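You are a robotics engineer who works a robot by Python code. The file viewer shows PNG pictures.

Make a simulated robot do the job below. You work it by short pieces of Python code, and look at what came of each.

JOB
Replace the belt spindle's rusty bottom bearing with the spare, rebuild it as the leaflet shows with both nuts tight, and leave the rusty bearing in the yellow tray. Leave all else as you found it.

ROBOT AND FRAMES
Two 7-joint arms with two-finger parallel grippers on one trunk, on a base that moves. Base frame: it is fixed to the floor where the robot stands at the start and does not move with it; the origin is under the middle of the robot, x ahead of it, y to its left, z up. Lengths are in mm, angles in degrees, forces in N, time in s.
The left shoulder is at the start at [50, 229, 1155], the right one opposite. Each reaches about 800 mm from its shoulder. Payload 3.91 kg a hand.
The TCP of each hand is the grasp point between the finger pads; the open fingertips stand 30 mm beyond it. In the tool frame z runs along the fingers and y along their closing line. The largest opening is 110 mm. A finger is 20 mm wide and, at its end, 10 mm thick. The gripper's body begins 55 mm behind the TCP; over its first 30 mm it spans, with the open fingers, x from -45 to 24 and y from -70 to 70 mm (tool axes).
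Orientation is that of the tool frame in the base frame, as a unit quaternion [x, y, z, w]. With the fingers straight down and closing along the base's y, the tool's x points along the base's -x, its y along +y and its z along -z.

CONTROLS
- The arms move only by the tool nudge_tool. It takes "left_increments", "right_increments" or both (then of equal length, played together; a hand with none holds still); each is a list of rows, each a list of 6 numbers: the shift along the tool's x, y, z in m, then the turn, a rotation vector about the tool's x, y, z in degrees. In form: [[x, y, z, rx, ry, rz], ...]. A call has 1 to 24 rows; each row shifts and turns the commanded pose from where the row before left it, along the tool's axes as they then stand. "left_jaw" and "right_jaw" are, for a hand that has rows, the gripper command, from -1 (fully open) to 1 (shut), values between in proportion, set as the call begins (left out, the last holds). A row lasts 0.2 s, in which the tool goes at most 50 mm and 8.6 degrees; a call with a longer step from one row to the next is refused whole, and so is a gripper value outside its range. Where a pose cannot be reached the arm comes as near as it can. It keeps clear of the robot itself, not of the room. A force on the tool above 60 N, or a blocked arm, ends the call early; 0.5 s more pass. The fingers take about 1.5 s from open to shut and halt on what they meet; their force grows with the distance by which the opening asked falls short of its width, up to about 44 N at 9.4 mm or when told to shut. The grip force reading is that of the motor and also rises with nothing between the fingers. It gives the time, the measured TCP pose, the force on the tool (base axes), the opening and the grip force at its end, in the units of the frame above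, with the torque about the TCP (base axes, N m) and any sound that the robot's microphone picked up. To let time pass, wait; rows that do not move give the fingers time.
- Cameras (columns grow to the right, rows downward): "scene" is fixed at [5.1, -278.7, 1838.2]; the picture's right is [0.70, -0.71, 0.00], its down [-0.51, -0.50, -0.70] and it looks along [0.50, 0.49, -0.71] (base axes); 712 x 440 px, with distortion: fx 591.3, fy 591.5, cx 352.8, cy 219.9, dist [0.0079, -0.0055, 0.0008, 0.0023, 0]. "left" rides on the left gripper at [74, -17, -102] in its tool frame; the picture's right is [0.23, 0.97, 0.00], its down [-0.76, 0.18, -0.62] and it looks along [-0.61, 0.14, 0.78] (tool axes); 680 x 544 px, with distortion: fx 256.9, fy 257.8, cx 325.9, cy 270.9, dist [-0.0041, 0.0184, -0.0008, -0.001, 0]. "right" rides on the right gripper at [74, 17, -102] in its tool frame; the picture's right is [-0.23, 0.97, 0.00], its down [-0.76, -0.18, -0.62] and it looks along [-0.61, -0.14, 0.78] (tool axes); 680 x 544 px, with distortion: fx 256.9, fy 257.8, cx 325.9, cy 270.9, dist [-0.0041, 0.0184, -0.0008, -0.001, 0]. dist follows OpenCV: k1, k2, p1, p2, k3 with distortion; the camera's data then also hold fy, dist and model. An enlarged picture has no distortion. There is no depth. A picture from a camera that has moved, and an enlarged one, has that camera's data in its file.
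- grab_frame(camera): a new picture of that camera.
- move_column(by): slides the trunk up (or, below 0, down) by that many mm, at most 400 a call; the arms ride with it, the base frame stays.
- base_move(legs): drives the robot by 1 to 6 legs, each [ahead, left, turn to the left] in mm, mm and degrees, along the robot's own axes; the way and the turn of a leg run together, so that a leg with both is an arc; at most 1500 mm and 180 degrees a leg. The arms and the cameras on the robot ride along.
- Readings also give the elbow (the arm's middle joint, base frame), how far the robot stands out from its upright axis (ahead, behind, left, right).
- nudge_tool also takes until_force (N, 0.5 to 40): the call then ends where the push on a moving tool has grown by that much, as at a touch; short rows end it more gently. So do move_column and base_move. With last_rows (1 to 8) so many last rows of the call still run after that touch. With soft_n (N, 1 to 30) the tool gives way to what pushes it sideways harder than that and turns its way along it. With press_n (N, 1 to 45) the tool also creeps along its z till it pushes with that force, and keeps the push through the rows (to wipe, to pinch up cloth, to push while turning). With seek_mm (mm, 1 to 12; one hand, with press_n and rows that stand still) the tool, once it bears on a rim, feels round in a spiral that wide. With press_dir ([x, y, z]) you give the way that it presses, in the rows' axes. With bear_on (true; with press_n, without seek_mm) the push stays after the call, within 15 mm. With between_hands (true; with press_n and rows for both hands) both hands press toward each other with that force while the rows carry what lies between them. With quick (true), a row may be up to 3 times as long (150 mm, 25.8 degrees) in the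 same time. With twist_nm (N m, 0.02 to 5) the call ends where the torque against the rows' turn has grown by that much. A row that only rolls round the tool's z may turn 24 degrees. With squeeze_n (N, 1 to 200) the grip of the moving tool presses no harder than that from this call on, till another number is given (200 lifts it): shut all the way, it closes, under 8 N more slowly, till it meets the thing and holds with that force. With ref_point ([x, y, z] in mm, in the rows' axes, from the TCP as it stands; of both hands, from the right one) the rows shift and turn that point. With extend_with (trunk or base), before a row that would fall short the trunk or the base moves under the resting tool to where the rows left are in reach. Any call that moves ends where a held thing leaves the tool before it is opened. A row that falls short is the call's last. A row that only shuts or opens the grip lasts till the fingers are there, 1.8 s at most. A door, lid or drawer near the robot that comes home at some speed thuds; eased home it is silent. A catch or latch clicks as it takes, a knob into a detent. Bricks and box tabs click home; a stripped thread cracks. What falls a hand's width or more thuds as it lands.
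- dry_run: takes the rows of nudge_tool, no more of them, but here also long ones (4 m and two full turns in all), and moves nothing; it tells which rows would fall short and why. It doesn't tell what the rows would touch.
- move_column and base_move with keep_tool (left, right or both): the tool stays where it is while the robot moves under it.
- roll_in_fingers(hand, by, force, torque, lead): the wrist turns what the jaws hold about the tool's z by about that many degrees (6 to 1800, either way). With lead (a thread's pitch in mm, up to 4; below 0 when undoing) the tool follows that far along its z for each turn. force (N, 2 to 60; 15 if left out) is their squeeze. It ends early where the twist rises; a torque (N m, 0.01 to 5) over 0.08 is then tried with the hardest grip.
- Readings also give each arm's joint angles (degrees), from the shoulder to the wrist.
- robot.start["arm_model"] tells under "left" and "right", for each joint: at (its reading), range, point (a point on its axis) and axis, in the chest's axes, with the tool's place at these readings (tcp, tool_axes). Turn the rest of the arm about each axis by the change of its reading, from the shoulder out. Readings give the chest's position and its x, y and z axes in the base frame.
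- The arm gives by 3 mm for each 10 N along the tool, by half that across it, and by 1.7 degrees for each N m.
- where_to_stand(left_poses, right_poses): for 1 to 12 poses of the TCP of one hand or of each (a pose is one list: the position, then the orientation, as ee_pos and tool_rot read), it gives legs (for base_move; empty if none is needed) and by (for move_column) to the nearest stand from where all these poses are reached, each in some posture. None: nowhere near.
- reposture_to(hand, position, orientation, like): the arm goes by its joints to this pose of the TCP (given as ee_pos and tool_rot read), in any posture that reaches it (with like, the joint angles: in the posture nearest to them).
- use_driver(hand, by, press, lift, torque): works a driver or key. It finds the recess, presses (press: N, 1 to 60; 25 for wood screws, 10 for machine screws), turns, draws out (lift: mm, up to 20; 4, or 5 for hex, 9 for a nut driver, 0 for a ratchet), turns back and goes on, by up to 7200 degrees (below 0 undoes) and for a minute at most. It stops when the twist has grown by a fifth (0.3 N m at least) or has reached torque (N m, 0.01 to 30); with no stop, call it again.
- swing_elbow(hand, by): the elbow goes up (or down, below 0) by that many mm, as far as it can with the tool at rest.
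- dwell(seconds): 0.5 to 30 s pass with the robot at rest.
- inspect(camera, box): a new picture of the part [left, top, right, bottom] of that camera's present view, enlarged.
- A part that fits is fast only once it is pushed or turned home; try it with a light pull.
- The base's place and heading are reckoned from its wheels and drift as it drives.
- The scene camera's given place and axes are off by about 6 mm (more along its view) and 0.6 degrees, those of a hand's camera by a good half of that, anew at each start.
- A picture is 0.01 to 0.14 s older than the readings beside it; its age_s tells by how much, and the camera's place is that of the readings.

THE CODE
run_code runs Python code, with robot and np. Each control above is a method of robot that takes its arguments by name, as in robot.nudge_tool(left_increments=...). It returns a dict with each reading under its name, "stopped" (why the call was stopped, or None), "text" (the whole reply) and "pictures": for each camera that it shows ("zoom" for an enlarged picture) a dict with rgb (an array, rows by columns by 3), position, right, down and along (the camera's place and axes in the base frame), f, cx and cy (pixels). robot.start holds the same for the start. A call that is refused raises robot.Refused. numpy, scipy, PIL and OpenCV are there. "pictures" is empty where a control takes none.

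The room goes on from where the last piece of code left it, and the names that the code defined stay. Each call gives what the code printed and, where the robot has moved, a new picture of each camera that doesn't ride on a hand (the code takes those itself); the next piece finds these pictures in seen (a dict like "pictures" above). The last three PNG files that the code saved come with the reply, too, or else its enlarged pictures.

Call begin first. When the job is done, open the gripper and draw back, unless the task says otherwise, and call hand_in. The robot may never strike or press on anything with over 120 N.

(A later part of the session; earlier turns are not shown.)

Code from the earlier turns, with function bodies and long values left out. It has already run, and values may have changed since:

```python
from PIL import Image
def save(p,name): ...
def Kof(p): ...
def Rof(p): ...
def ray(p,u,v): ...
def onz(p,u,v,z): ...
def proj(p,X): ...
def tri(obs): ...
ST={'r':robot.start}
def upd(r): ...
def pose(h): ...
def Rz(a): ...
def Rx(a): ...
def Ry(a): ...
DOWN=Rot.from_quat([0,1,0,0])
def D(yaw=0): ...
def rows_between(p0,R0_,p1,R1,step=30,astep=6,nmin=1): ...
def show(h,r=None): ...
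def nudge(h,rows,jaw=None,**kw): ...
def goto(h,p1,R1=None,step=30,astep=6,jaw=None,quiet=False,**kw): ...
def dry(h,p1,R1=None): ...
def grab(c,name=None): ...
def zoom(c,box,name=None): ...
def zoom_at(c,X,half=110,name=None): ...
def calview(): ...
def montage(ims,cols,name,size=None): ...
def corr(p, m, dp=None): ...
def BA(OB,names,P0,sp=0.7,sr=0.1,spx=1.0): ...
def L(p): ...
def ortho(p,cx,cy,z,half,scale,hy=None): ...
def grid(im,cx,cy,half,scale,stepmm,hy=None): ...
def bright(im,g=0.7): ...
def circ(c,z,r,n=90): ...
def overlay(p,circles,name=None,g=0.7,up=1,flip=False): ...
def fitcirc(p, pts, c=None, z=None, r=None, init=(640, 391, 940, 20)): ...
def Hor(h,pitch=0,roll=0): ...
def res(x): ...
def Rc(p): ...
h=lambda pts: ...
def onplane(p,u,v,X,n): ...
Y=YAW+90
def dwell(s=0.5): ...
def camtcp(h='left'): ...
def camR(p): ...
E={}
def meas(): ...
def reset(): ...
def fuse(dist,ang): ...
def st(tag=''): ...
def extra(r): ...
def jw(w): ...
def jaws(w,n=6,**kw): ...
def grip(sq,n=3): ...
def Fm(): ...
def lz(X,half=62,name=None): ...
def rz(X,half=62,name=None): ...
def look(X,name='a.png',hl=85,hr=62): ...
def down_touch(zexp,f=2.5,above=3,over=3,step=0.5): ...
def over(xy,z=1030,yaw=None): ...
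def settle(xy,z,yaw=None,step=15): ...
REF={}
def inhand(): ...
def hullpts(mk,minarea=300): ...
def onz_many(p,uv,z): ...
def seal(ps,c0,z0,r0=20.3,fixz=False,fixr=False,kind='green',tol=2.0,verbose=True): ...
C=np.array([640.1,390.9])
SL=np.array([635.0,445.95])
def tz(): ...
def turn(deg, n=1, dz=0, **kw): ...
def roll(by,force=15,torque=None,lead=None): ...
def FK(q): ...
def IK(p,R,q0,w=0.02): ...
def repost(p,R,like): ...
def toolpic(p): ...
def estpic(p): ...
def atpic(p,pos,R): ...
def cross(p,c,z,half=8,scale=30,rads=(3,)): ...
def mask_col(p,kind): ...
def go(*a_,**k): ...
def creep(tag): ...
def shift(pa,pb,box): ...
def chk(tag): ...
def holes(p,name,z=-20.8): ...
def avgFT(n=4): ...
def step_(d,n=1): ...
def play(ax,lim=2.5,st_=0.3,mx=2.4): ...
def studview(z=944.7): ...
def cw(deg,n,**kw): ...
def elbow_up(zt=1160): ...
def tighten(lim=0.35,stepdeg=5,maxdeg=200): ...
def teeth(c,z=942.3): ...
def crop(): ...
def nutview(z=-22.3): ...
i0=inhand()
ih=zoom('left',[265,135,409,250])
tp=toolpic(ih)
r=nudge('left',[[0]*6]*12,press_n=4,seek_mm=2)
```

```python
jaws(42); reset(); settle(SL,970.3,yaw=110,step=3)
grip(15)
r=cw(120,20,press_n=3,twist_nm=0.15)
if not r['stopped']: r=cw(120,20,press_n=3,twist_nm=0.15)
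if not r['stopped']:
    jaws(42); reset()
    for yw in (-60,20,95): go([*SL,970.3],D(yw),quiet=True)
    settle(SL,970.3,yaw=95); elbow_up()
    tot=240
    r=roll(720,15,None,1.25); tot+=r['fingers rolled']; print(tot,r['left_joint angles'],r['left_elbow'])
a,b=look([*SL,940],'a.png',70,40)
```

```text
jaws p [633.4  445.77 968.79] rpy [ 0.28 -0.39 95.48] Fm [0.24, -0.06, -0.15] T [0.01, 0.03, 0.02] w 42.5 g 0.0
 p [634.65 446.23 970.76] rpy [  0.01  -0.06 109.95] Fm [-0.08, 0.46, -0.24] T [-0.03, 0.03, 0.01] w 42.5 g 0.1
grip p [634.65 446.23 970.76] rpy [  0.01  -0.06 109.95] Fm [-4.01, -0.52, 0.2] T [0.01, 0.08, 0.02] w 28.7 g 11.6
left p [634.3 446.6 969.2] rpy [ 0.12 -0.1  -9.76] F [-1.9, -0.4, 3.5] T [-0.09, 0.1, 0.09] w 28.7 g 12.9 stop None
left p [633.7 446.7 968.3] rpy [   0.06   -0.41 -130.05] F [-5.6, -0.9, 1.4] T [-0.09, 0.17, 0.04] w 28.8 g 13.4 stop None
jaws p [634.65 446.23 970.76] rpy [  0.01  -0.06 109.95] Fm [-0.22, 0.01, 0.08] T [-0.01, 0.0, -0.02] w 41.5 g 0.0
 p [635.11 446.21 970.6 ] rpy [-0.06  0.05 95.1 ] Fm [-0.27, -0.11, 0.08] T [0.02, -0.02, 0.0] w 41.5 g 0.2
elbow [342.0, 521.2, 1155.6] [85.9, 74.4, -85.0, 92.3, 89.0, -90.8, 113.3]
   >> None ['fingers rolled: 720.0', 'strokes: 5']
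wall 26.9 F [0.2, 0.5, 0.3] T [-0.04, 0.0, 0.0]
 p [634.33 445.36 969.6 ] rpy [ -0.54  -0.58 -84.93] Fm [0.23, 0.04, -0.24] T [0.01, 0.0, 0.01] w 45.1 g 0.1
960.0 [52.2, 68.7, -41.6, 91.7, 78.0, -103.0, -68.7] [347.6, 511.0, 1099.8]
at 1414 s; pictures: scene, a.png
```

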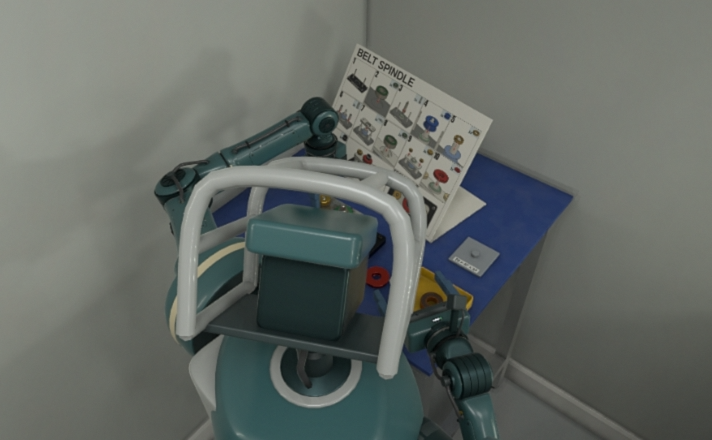

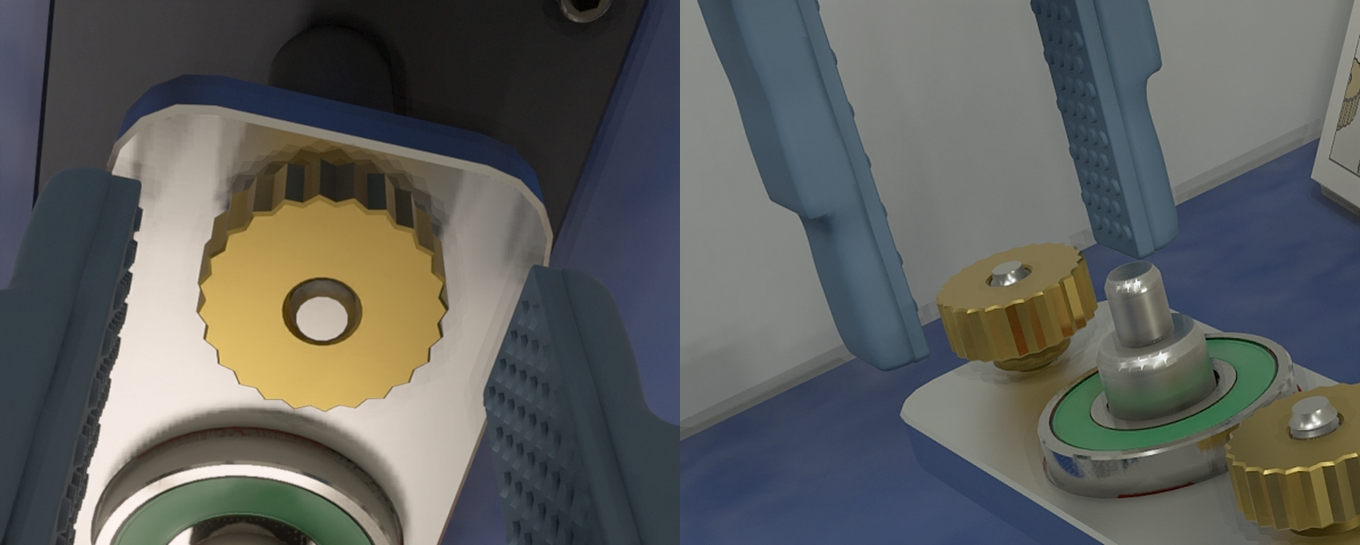

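```python
go([*SL,982],D(-84),quiet=True); elbow_up()
for yw in (0,95): go([*SL,982],D(yw),quiet=True)
SL2=SL+[-0.4,0]
settle(SL2,967.6,yaw=95,step=5)
r=roll(450,15,None,1.25); tot+=r['fingers rolled']; print(tot,r['left_joint angles'],r['left_elbow'])
go(d=[0,0,12],quiet=True); elbow_up(); jaws(40)
yw0=(E['R']*DOWN.inv()).as_euler('xyz',degrees=True)[2]; print(yw0)
for yw in ((-20,60,120) if yw0<0 else (120,)): go([*SL2,978],D(yw),quiet=True)
settle(SL2,965.6,yaw=120,step=5); print(ST['r']['left_joint angles'])
grip(200)
ok=tighten(0.28,8,280); print(ok); reset(); st(); print(ST['r']['left_joint angles'],ST['r']['left_elbow'])
a,b=look([*SL,940],'a.png',70,40)
```

```text
elbow [342.8, 521.1, 1149.2] [85.7, 74.4, -82.4, 92.4, 88.9, -93.6, -65.9]
 p [634.38 445.91 967.51] rpy [ 0.03 -0.01 95.05] Fm [-0.44, 0.25, -0.07] T [0.0, 0.01, -0.02] w 45.1 g 0.1
   >> None ['fingers rolled: 450.0', 'strokes: 4']
wall 28.3 F [1.0, 0.3, -0.6] T [-0.01, -0.02, 0.02]
 p [633.68 446.09 966.2 ] rpy [-0.46 -0.04  4.93] Fm [0.14, 0.05, -0.07] T [0.02, 0.0, 0.01] w 45.1 g 0.1
1410.0 [57.4, 71.2, -49.3, 92.5, 80.7, -99.5, 22.0] [344.6, 513.8, 1107.5]
elbow [341.9, 520.6, 1155.9] [85.0, 74.7, -82.6, 92.5, 89.2, -92.2, 22.8]
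jaws p [633.93 446.55 977.23] rpy [-0.42 -0.13  4.94] Fm [0.12, -0.01, 0.1] T [0.01, 0.02, 0.02] w 39.8 g 0.0
4.939651876125839
 p [634.68 446.15 965.68] rpy [ -0.07   0.04 120.11] Fm [0.04, -0.3, -0.1] T [0.01, 0.03, -0.01] w 39.8 g 0.0
[84.9, 74.6, -84.7, 92.7, 88.6, -90.2, 138.4]
grip p [634.68 446.15 965.68] rpy [ -0.07   0.04 120.11] Fm [-1.35, -0.96, 0.3] T [0.01, 0.01, -0.01] w 28.6 g 44.2
[(8, 112.0, 0.03), (16, 103.8, 0.01), (24, 96.2, 0.09), (32, 87.7, 0.08), (40, 80.0, 0.1), (48, 72.2, 0.1), (56, 64.2, 0.11), (64, 56.1, 0.05), (72, 48.3, 0.13), (80, 40.2, 0.2), (88, 32.3, 0.23), (96, 24.2, 0.18), (104, 16.2, 0.19), (112, 8.4, 0.31)]
True
 p [634.31 446.21 965.67] rpy [0.03 0.02 8.21] Fm [-0.55, -0.61, 0.26] T [0.01, -0.03, 0.1] w 28.5 g 44.4
[82.6, 74.3, -82.2, 92.5, 88.1, -90.8, 26.3] [346.0, 520.0, 1150.4]
at 1482 s; pictures: scene, a.png
```

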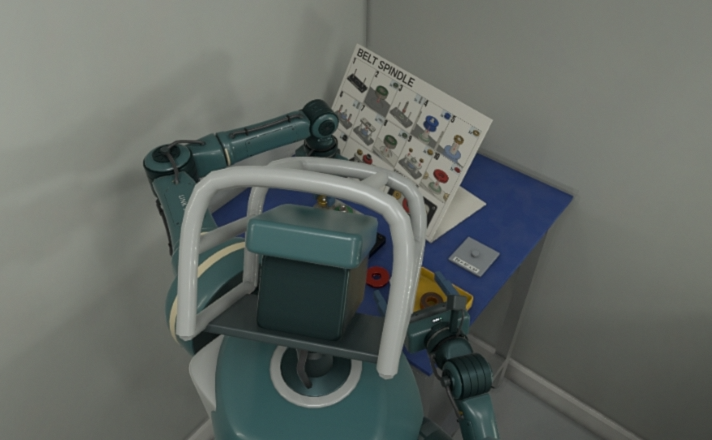

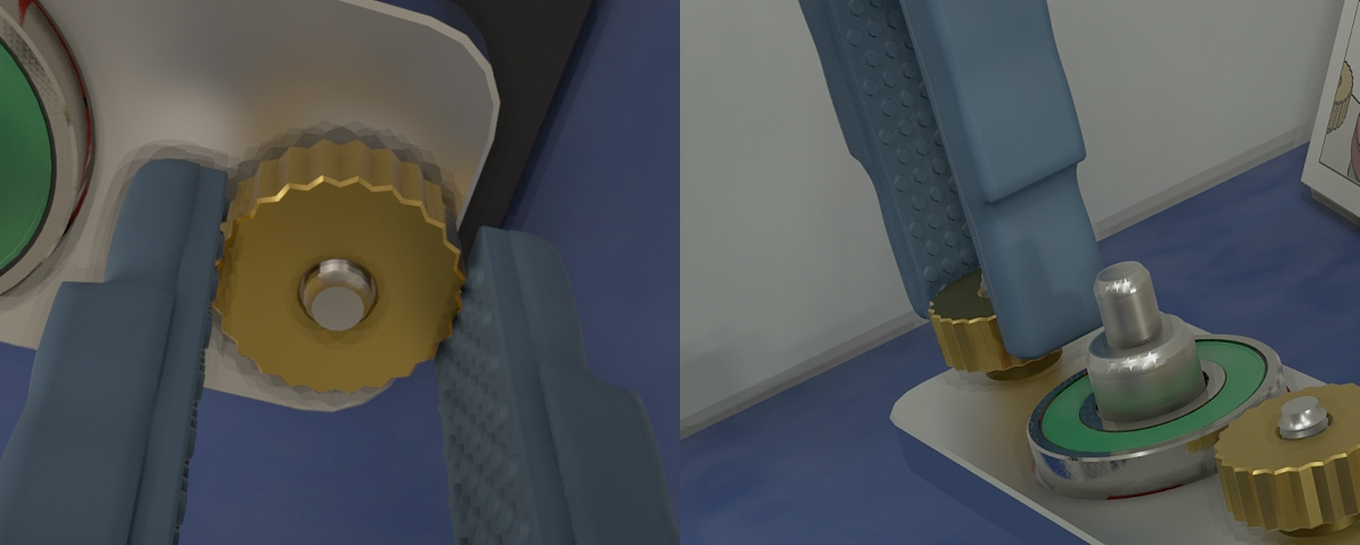

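```python
tighten(0.36,4,12)
jaws(40); reset(); settle(SL,965,yaw=-10)
a,b=look([*SL,940],'a.png',85,50)
ra=REF['nutL'][0]
montage([cross(ra,SL,942.3,17,18,(4.4,15)),cross(a,SL,942.3,17,18,(4.4,15))],2,'c.png')
```

```text
[(4, 4.5, 0.2), (8, 0.6, 0.31), (12, -3.7, 0.26)]
jaws p [634.31 446.21 965.67] rpy [0.03 0.02 8.21] Fm [0.24, -0.29, -0.6] T [-0.03, 0.0, -0.03] w 40.6 g 0.1
 p [635.36 445.33 964.99] rpy [ 0.    0.04 -9.9 ] Fm [-0.02, 0.01, 0.08] T [0.01, -0.02, -0.01] w 40.4 g 0.1
at 1489 s; pictures: scene, a.png, c.png
```

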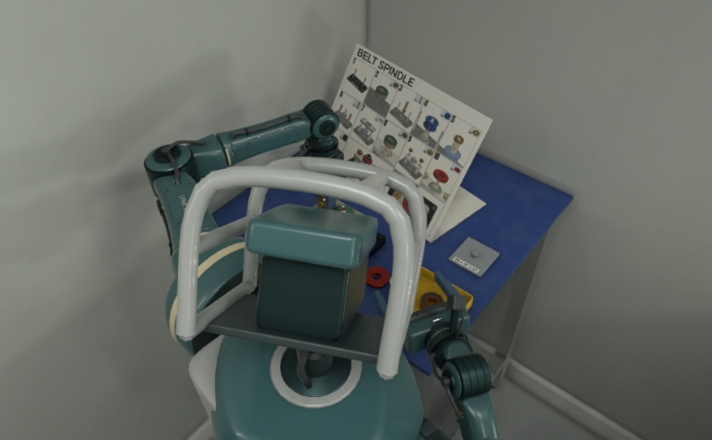

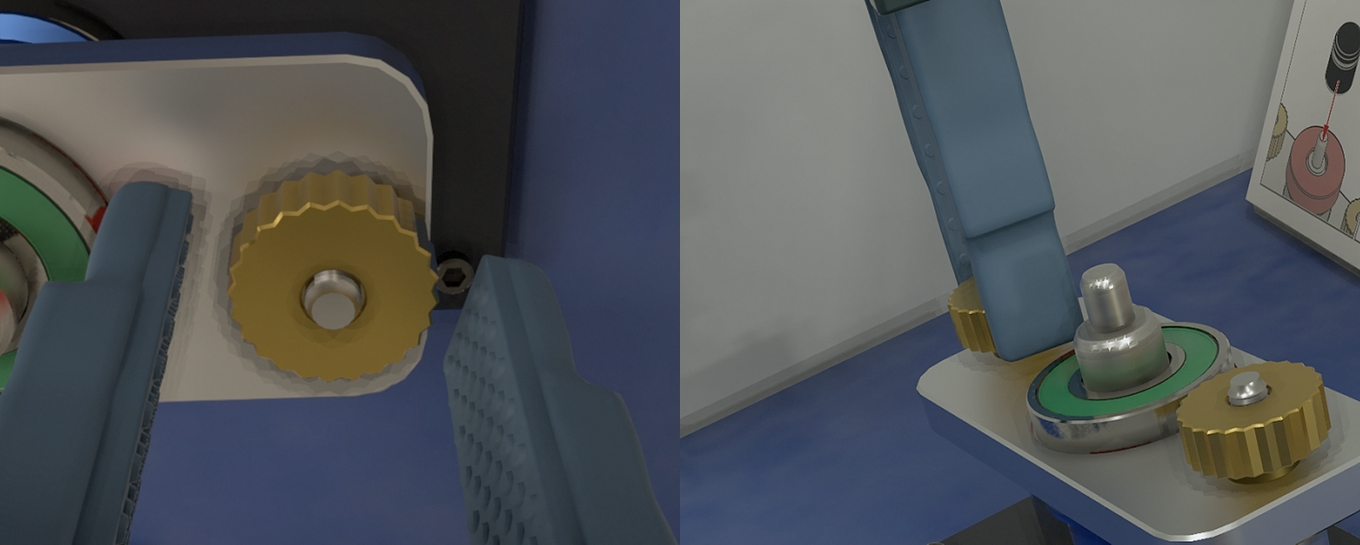

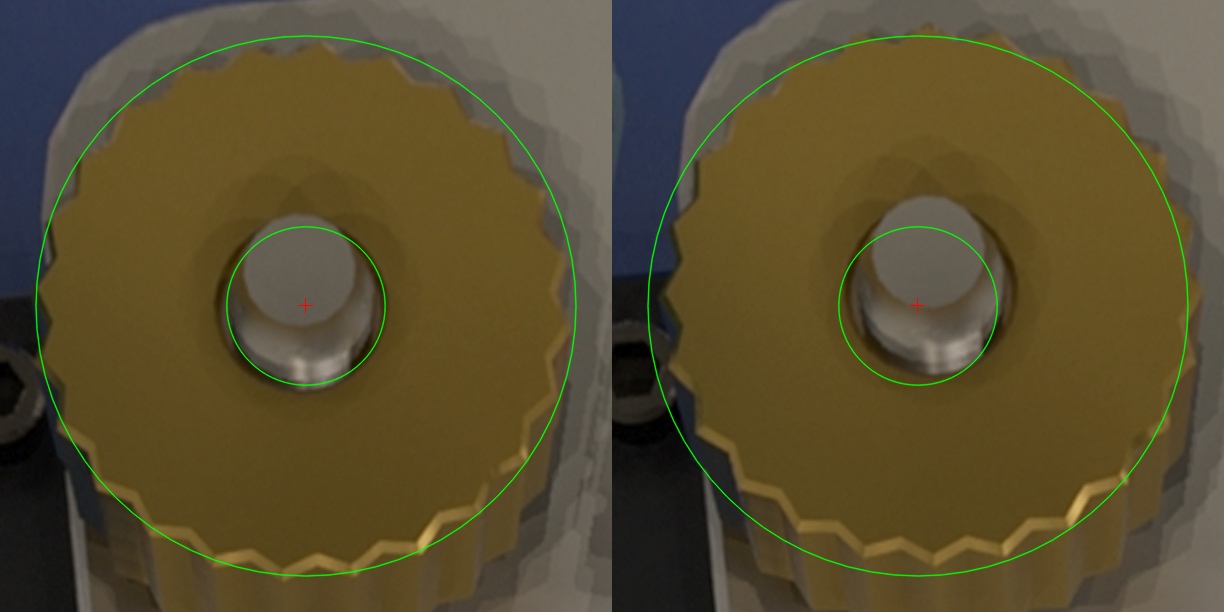

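```python
go([*SL,1015],step=12,quiet=True)
goto('right',[530,72,1015],Hor(66,8),step=15); print(ST['r']['right_elbow'])
go([*C,1015],D(Y),quiet=True); over((598.4,250.2),1015); jaws(68); elbow_up(1150)
settle((598.4,250.2),925); settle((598.4,250.2),893.8,step=8); print(ST['r']['left_joint angles'],ST['r']['left_elbow'])
def discview(p=None,z=-23):
    p=p or zoom('left',[230,140,420,292]); return cross(toolpic(p),(0,0),z,30,10,(10.5,27))
montage([discview(REF['disc']),discview()],2,'c.png')
```

```text
right p [ 530.5   71.7 1015.4] rpy [   0.81   82.11 -113.43] F [-0.1, -0.3, 0.7] T [-0.03, 0.02, 0.02] w 110.1 g 0.1 stop None
[322.6, -302.9, 862.3]
jaws p [ 598.79  251.27 1015.53] rpy [-0.18  0.04 95.37] Fm [0.12, 0.29, -0.06] T [-0.02, -0.01, -0.03] w 68.5 g 0.0
 p [598.37 250.08 924.44] rpy [-0.12  0.04 95.35] Fm [0.12, 0.15, 0.34] T [-0.01, 0.03, 0.0] w 68.5 g 0.1
 p [598.65 250.45 893.67] rpy [-0.04 -0.08 95.22] Fm [-0.14, 0.19, 0.08] T [-0.04, 0.0, 0.03] w 68.5 g 0.0
[76.1, 59.5, -86.4, 114.1, 80.0, -85.3, 150.0] [411.1, 483.7, 1111.9]
at 1505 s; pictures: scene, c.png
```

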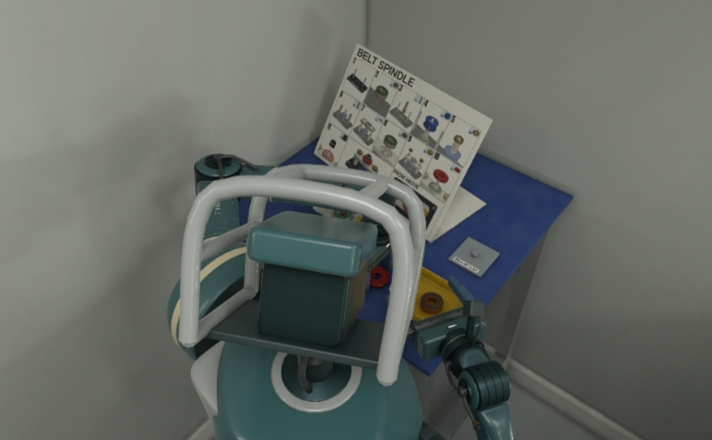

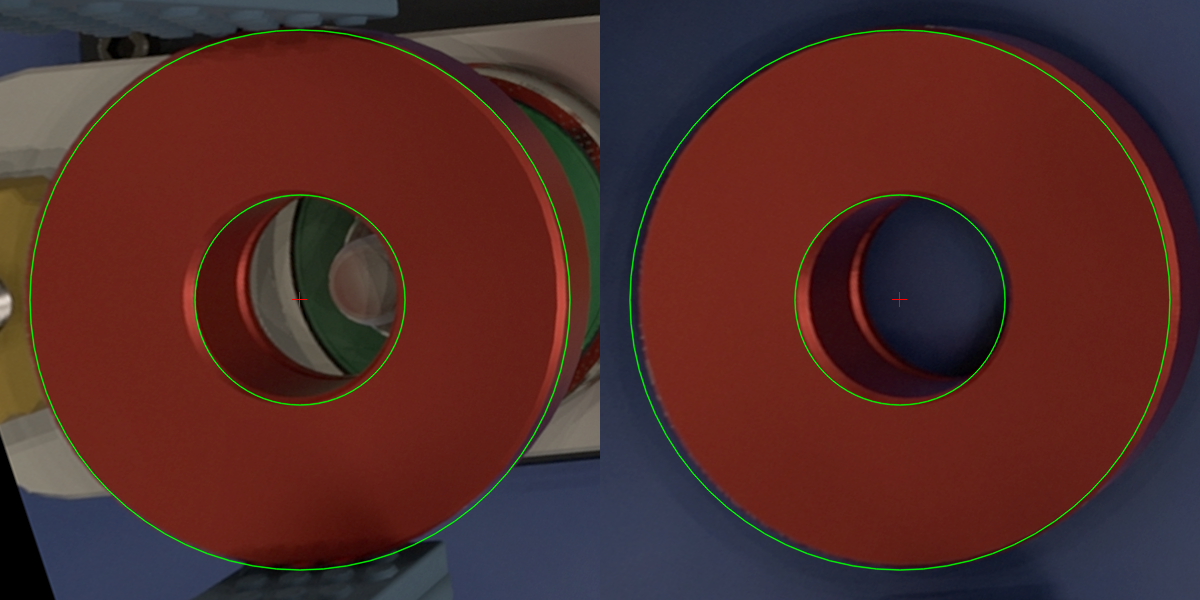

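```python
go(d=[0,-1.2,0])
grip(20)
go(d=[0,0,4],step=0.7); i0=inhand(); dwell(1); print(shift(i0,inhand(),(280,230,450,420)))
go(d=[0,0,15],step=3); go([598.4,250,1010],step=10)
go([*C,1010],D(Y),step=10); settle((639.6,390.9),995,step=4); settle((639.6,390.9),980,step=3)
ih=zoom('left',[230,140,420,292]); tp=toolpic(ih)
montage([discview(ih),cross(toolpic(zoom('left',[265,175,379,266])),(0,0),956-E['p'][2],15,20,(3.8,))],2,'c.png')
a,b=look([*C,945],'a.png',85,45)
```

```text
p [598.48 249.7  893.61] rpy [-0.04 -0.12 95.19] Fm [-0.09, 0.43, 0.28] T [0.0, 0.0, -0.02] w 68.5 g 0.1
grip p [598.48 249.7  893.61] rpy [-0.04 -0.12 95.19] Fm [-0.1, -0.12, -0.11] T [-0.05, -0.01, 0.02] w 52.9 g 16.2
 p [598.47 249.89 897.46] rpy [-0.03 -0.16 95.17] Fm [-0.04, -0.18, -0.81] T [-0.01, 0.01, 0.0] w 52.9 g 16.3
(0, 0, 1.0)
 p [598.67 249.9  912.63] rpy [-0.05 -0.17 95.16] Fm [0.2, 0.05, -0.37] T [0.02, -0.03, 0.02] w 52.9 g 16.8
 p [ 598.03  249.75 1009.52] rpy [-0.01 -0.19 95.11] Fm [0.55, -0.2, -0.58] T [0.02, -0.02, 0.0] w 52.9 g 16.5
 p [ 640.6   390.16 1011.02] rpy [-0.05 -0.21 95.13] Fm [-0.49, -0.05, -0.15] T [0.0, 0.03, 0.01] w 52.9 g 17.4
 p [639.49 390.92 994.71] rpy [ 0.01  0.08 95.27] Fm [-0.07, 0.09, -0.47] T [-0.01, -0.01, -0.02] w 52.9 g 17.0
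 p [639.52 390.8  980.32] rpy [ 0.01  0.07 95.26] Fm [0.14, 0.08, -0.38] T [-0.01, -0.01, 0.0] w 52.9 g 16.2
at 1526 s; pictures: scene, c.png, a.png
```

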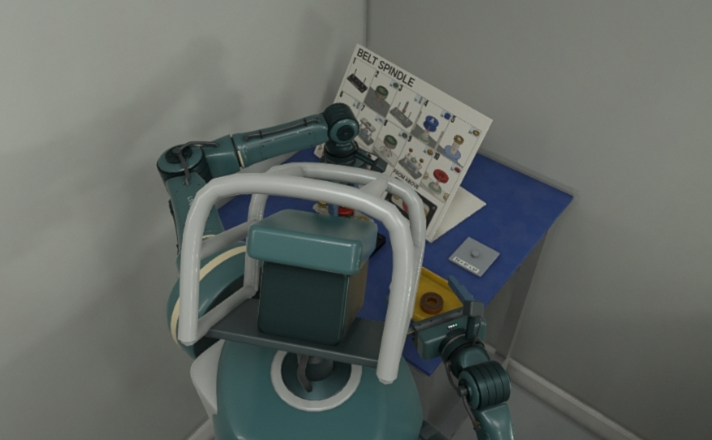

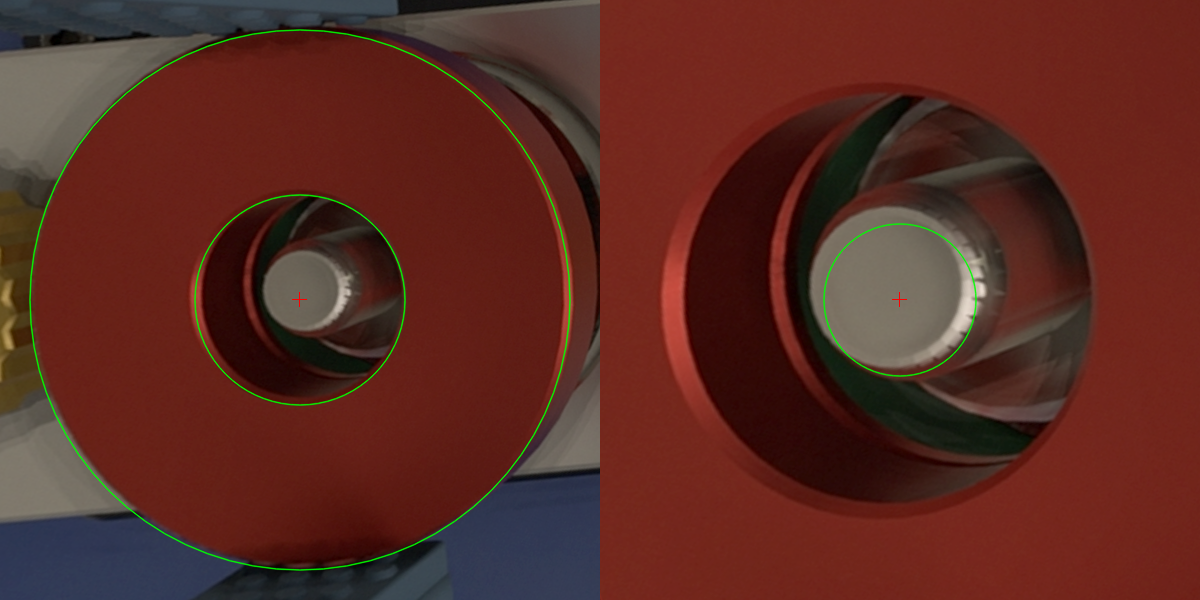

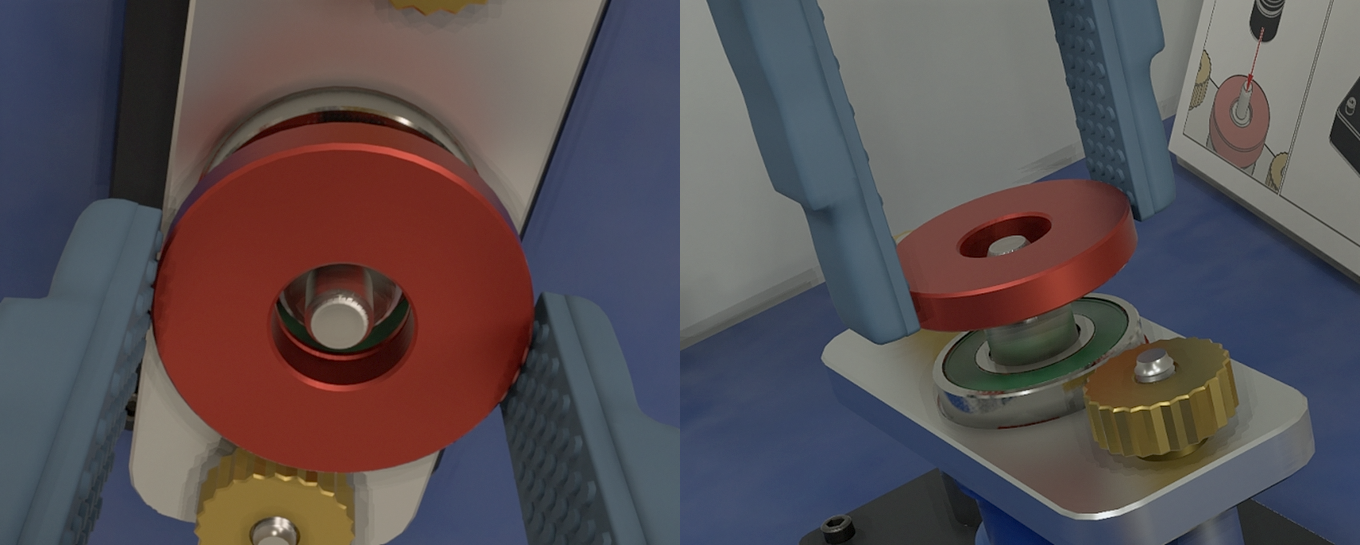

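```python
go(d=[0.3,0.6,0])
r=go(d=[0,0,-8],step=0.4,until_force=4)
if not r['stopped']: r=go(d=[0,0,-8],step=0.4,until_force=4)
a,b=look([*C,945],'a.png',85,45)
```

```text
p [639.63 391.25 980.06] rpy [ 0.    0.11 95.25] Fm [-0.19, 0.36, -0.16] T [0.0, -0.03, -0.06] w 52.9 g 16.7
 p [639.7  391.33 971.85] rpy [ 0.    0.15 95.24] Fm [-0.79, 0.33, -0.39] T [0.01, 0.03, -0.01] w 52.9 g 16.7
   >> stopped in row 17 (left hand): the force on the tool changed by as much as was asked; the commanded pose now lies on the row's line, as far along as the tool got ["stopped in row 17 (left hand): the force on the tool changed by as much as was asked; the commanded pose now lies on the row's line, as far along as the tool got"]
 p [639.58 391.71 967.51] rpy [-0.08  0.2  95.24] Fm [0.15, 0.05, -0.01] T [0.0, 0.01, 0.02] w 52.9 g 16.3
at 1535 s; pictures: scene, a.png
```

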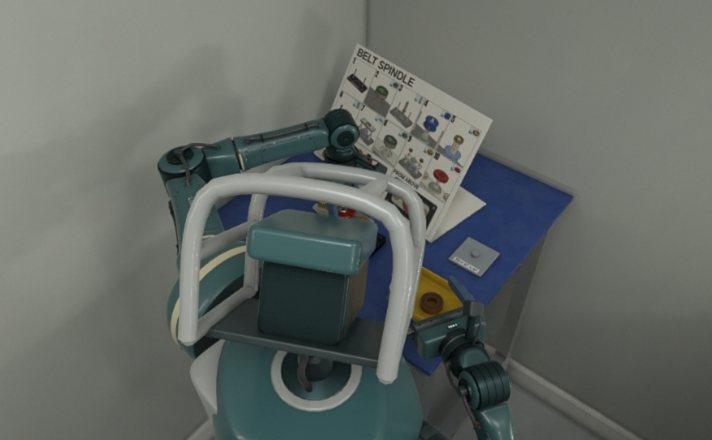

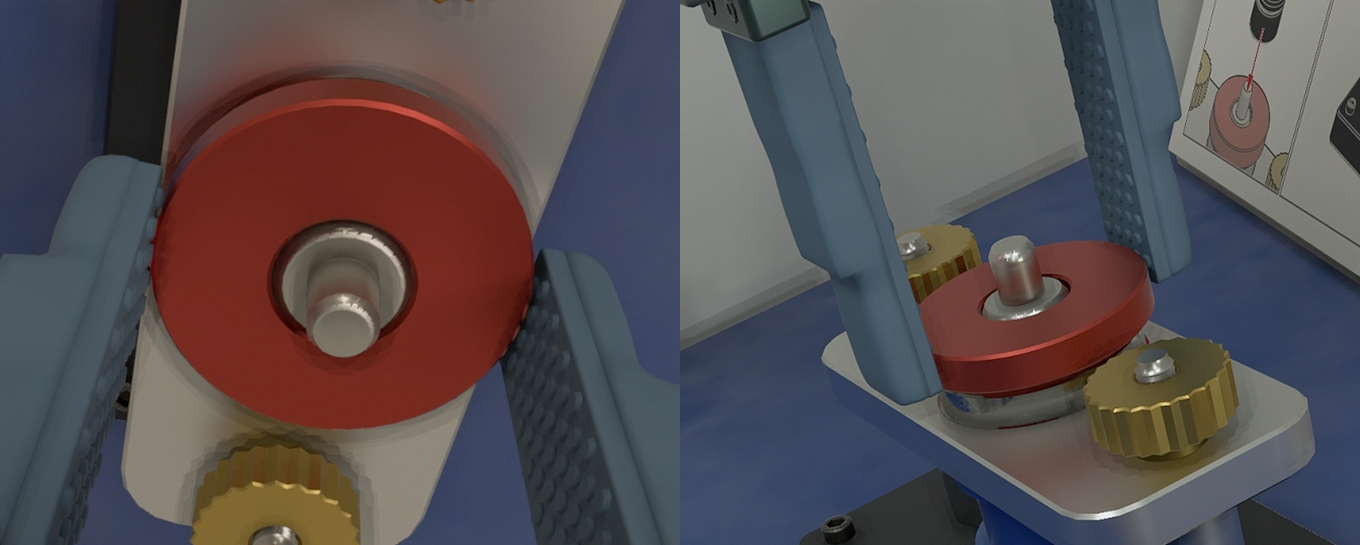

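```python
jaws(68); settle(C,990,step=8)
ep=estpic(zoom('left',[265,160,379,251])); im1=cross(ep,C,956,15,20,(3.8,))
over((680.2,250),1015); jaws(42); elbow_up(1150); settle((680.2,250),920); settle((680.2,250),892.8,step=8)
def capview(): return cross(toolpic(zoom('left',[262,175,406,290])),(0,0),-16.7,15,20,(12,13))
montage([im1,capview()],2,'c.png')
```

```text
jaws p [639.58 391.71 967.51] rpy [-0.08  0.2  95.24] Fm [0.23, -0.13, -0.03] T [0.0, -0.02, 0.0] w 68.3 g 0.2
 p [640.02 390.95 990.16] rpy [-0.08  0.06 95.27] Fm [0.09, 0.13, -0.33] T [0.01, -0.04, -0.01] w 68.3 g 0.0
jaws p [ 680.4   249.7  1015.44] rpy [-0.01  0.04 95.67] Fm [-0.07, -0.05, 0.15] T [-0.01, -0.02, 0.03] w 42.1 g 0.2
 p [680.5  249.99 920.23] rpy [ 0.01 -0.05 95.27] Fm [0.08, 0.24, 0.12] T [0.02, 0.0, -0.03] w 42.1 g 0.2
 p [679.89 250.11 892.75] rpy [-0.03  0.01 95.28] Fm [0.0, -0.13, -0.38] T [-0.01, -0.04, 0.0] w 42.1 g 0.0
at 1552 s; pictures: scene, c.png
```

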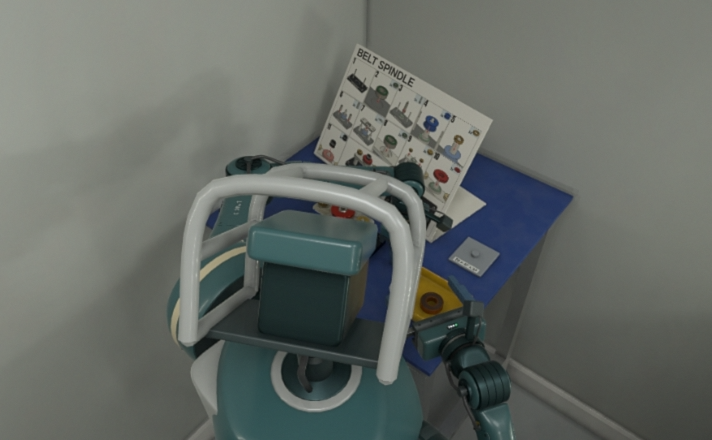

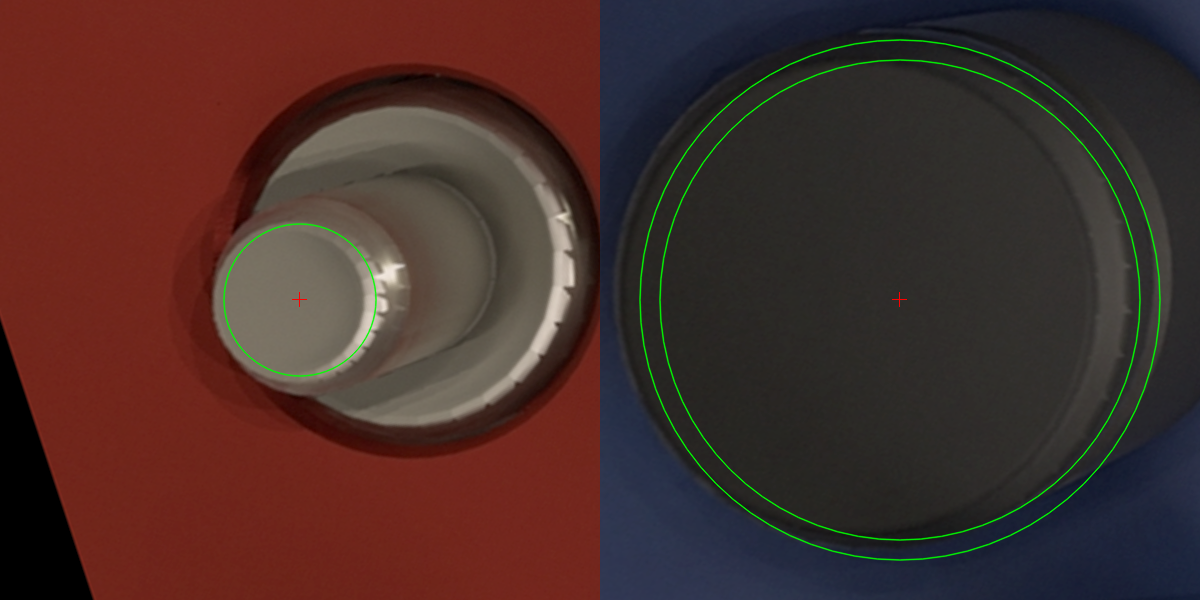

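```python
go(d=[0.2,1.6,0])
grip(30)
go(d=[0,0,4],step=0.7); i0=inhand(); dwell(1); print(shift(i0,inhand(),(290,260,440,440)))
go(d=[0,0,15],step=3); go([680,251,1015],step=10)
go([*C,1015],D(Y),step=10); settle((639.8,391.0),1000,step=4); settle((639.8,391.0),991,step=3)
Image.fromarray(capview()).save('c.png')
a,b=look([*C,955],'a.png',70,35)
```

```text
p [679.91 251.57 892.59] rpy [-0.01  0.02 95.28] Fm [-0.17, 0.13, 0.2] T [-0.02, -0.01, 0.02] w 42.1 g 0.1
grip p [679.91 251.57 892.59] rpy [-0.01  0.02 95.28] Fm [0.0, 0.28, 0.04] T [-0.02, -0.02, -0.05] w 25.1 g 29.0
 p [679.67 251.82 896.33] rpy [-0.02  0.   95.26] Fm [-0.21, 0.27, -0.26] T [0.01, -0.03, -0.02] w 25.1 g 29.9
(0, 0, 0.98)
 p [679.86 251.83 911.25] rpy [-0.04 -0.   95.24] Fm [0.05, -0.1, 0.07] T [-0.01, 0.0, -0.01] w 25.1 g 29.1
 p [ 679.25  250.04 1015.1 ] rpy [ 0.    0.01 95.22] Fm [0.38, 0.26, -0.38] T [-0.01, -0.03, 0.0] w 25.1 g 28.8
 p [ 640.51  391.72 1015.08] rpy [ 0.01 -0.03 95.22] Fm [0.02, -0.12, -0.31] T [0.0, 0.0, 0.0] w 25.1 g 28.9
 p [ 639.68  390.94 1000.1 ] rpy [-0.02  0.   95.26] Fm [-0.28, 0.12, -0.25] T [0.0, 0.0, 0.03] w 25.1 g 29.8
 p [639.98 390.89 991.15] rpy [-0.04 -0.01 95.45] Fm [0.13, -0.03, -0.12] T [0.03, -0.01, 0.0] w 25.1 g 29.3
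at 1571 s; pictures: scene, c.png, a.png
```

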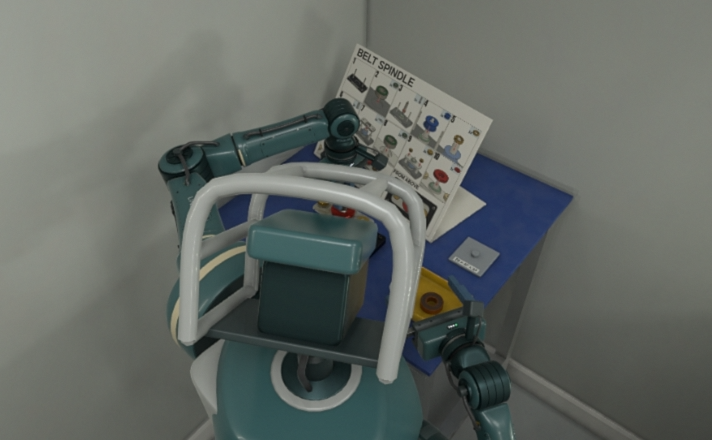

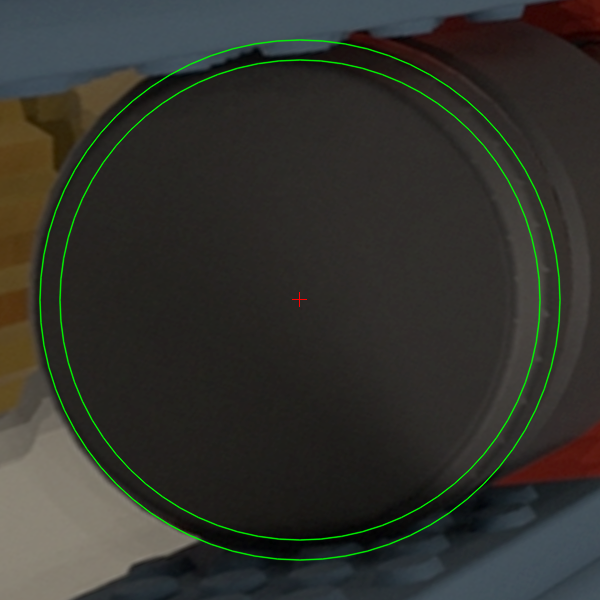

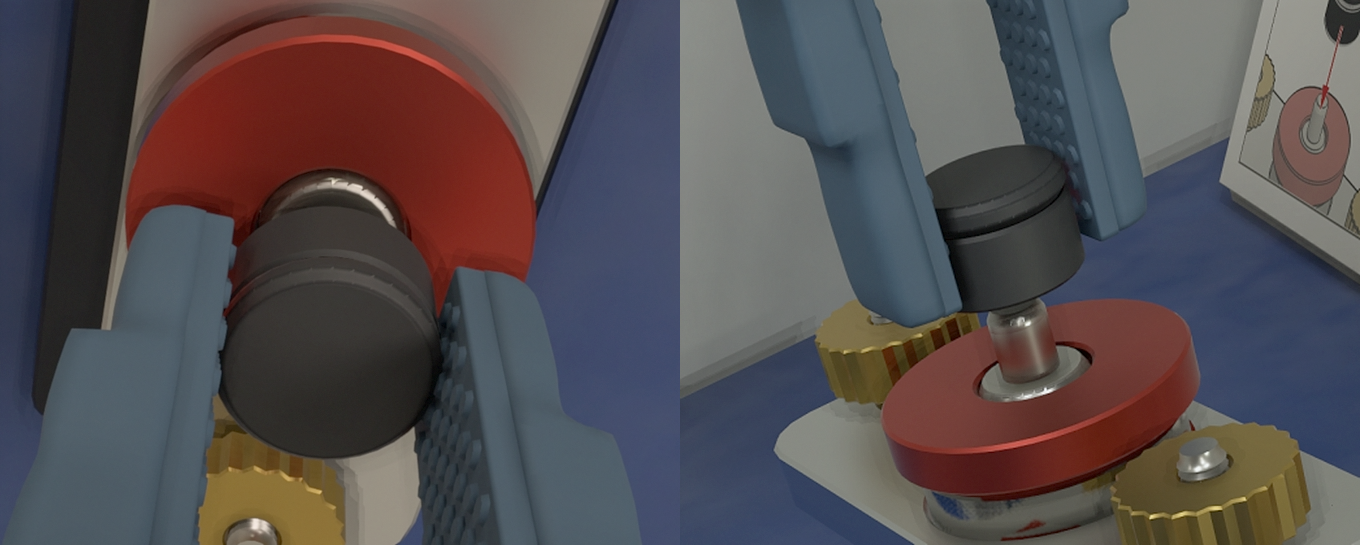

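```python
go(d=[-0.1,-0.6,0])
r=go(d=[0,0,-9],step=0.4,until_force=4)
if not r['stopped']: r=go(d=[0,0,-6],step=0.3,until_force=4)
a,b=look([*C,950],'a.png',70,35)
```

```text
p [639.73 390.21 991.15] rpy [-0.03 -0.02 95.54] Fm [-0.37, -0.25, 0.28] T [-0.03, 0.01, -0.01] w 25.1 g 29.6
 p [639.94 390.2  981.93] rpy [-0.03 -0.02 95.61] Fm [-0.18, 0.86, 0.16] T [0.01, 0.01, 0.04] w 25.1 g 29.7
 p [640.01 390.29 976.01] rpy [-0.02 -0.03 95.65] Fm [-0.48, 1.25, 2.55] T [0.05, 0.01, -0.03] w 25.1 g 29.6
at 1583 s; pictures: scene, a.png
```

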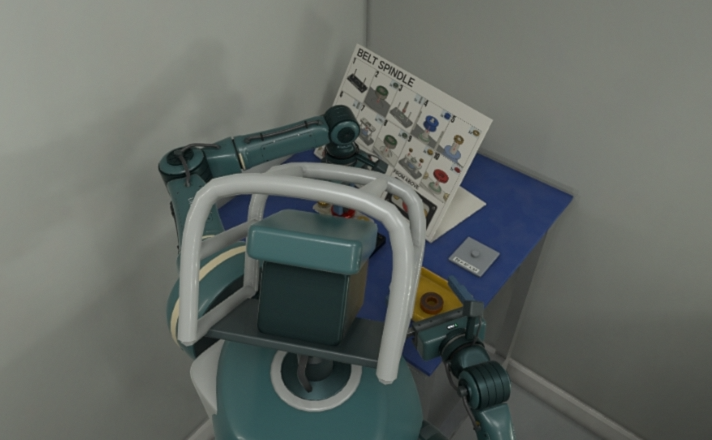

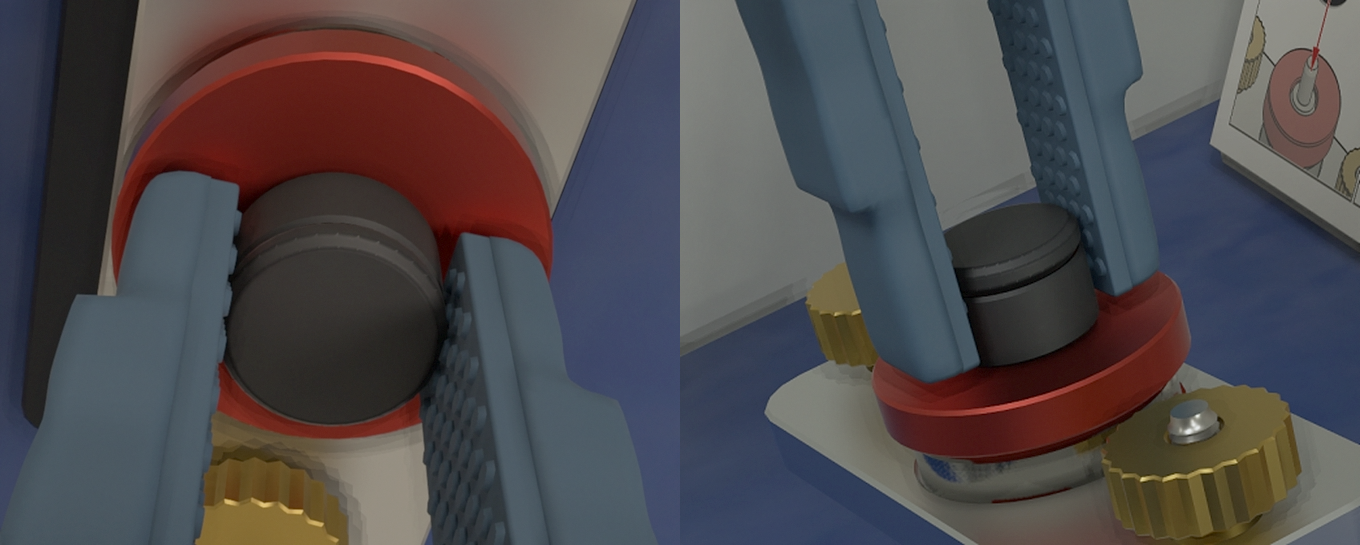

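```python
i0=inhand()
r=nudge('left',[[0]*6]*15,press_n=12); extra(r); show('left'); print(r.get('left_mean force'))
if 'heard' not in r['text']:
    r=nudge('left',[[0]*6]*15,press_n=22); extra(r); show('left'); print(r.get('left_mean force'))
reset(); st(); print(shift(i0,inhand(),(290,260,440,440)))
a,b=look([*C,950],'a.png',70,35)
```

```text
>> None ['heard: snap']
left p [640.2 390.2 976.6] rpy [-0.09 -0.24 95.84] F [-2.8, 2.1, 12.5] T [0.04, 0.14, -0.01] w 25.1 g 29.5 stop None
[-2.24, 2.15, 11.41]
 p [640.38 390.43 976.33] rpy [-0.09 -0.17 95.8 ] Fm [-2.28, 2.52, 11.68] T [0.07, 0.16, -0.01] w 25.1 g 29.1
(0, 0, 0.99)
at 1586 s; pictures: scene, a.png
```

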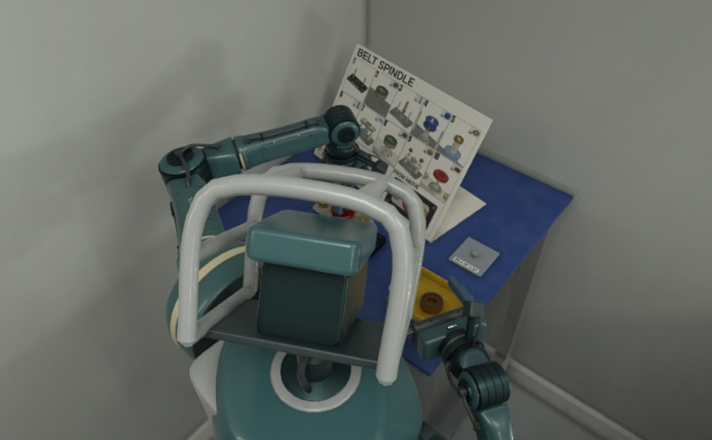

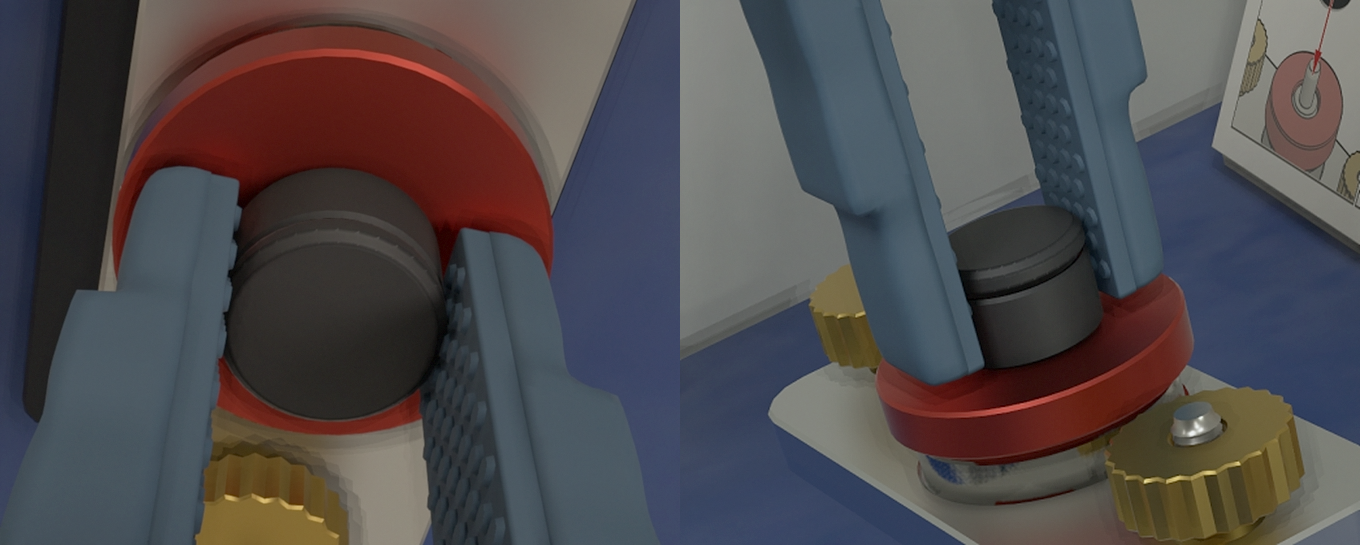

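```python
n=0
for i in range(12):
    F,T=step_([0,0,0.8],2); n+=1; print(F,meas()[0])
    if F[2]<-2.5: break
for i in range(n):
    F,T=step_([0,0,-0.8],2); print('down',F,meas()[0])
    if F[2]>3: break
jaws(45); reset(); go(d=[0,0,25],step=8); settle(C,1030)
a,b=look([*C,925],'a.png',130,50)
```

```text
[-0.97  1.68  9.74] [640.14 390.74 976.4 ]
[-2.04  1.82  8.3 ] [640.39 390.52 976.43]
[-1.72  1.68  8.12] [640.39 390.52 976.43]
[-1.54  2.11  4.6 ] [640.5  390.5  976.62]
[-1.71  1.91  5.04] [640.5  390.45 976.62]
[-0.34  1.15  2.7 ] [640.24 390.75 976.74]
[-0.7   1.41  2.76] [640.24 390.8  976.73]
[-1.35  1.53  0.28] [639.52 389.75 977.58]
[-1.95  1.98 -1.85] [639.61 389.65 977.6 ]
[-1.97  1.86 -3.84] [640.39 390.44 977.61]
down [-1.8   1.94 -3.59] [640.4  390.39 977.61]
down [-0.73  0.5  -3.01] [640.82 389.84 977.27]
down [-0.67  0.49 -0.37] [640.64 389.88 977.19]
down [-0.52  0.16 -0.52] [640.63 389.88 977.2 ]
down [-1.02  1.01  2.79] [640.69 389.66 977.22]
down [-1.75  1.54  4.04] [640.73 389.63 977.23]
jaws p [640.38 390.43 976.33] rpy [-0.09 -0.17 95.8 ] Fm [0.02, 0.18, -0.02] T [0.01, -0.04, -0.02] w 44.9 g 0.1
  (pose off by [ 0.43  0.72 -3.53] )
 p [640.95 390.55 998.78] rpy [ 0.01 -0.04 95.8 ] Fm [-0.24, 0.47, 0.29] T [-0.01, -0.02, 0.04] w 44.9 g 0.0
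 p [ 639.58  390.59 1030.22] rpy [-0.01  0.01 95.31] Fm [-0.3, -0.09, 0.45] T [0.0, -0.02, -0.01] w 44.9 g 0.1
at 1617 s; pictures: scene, a.png
```

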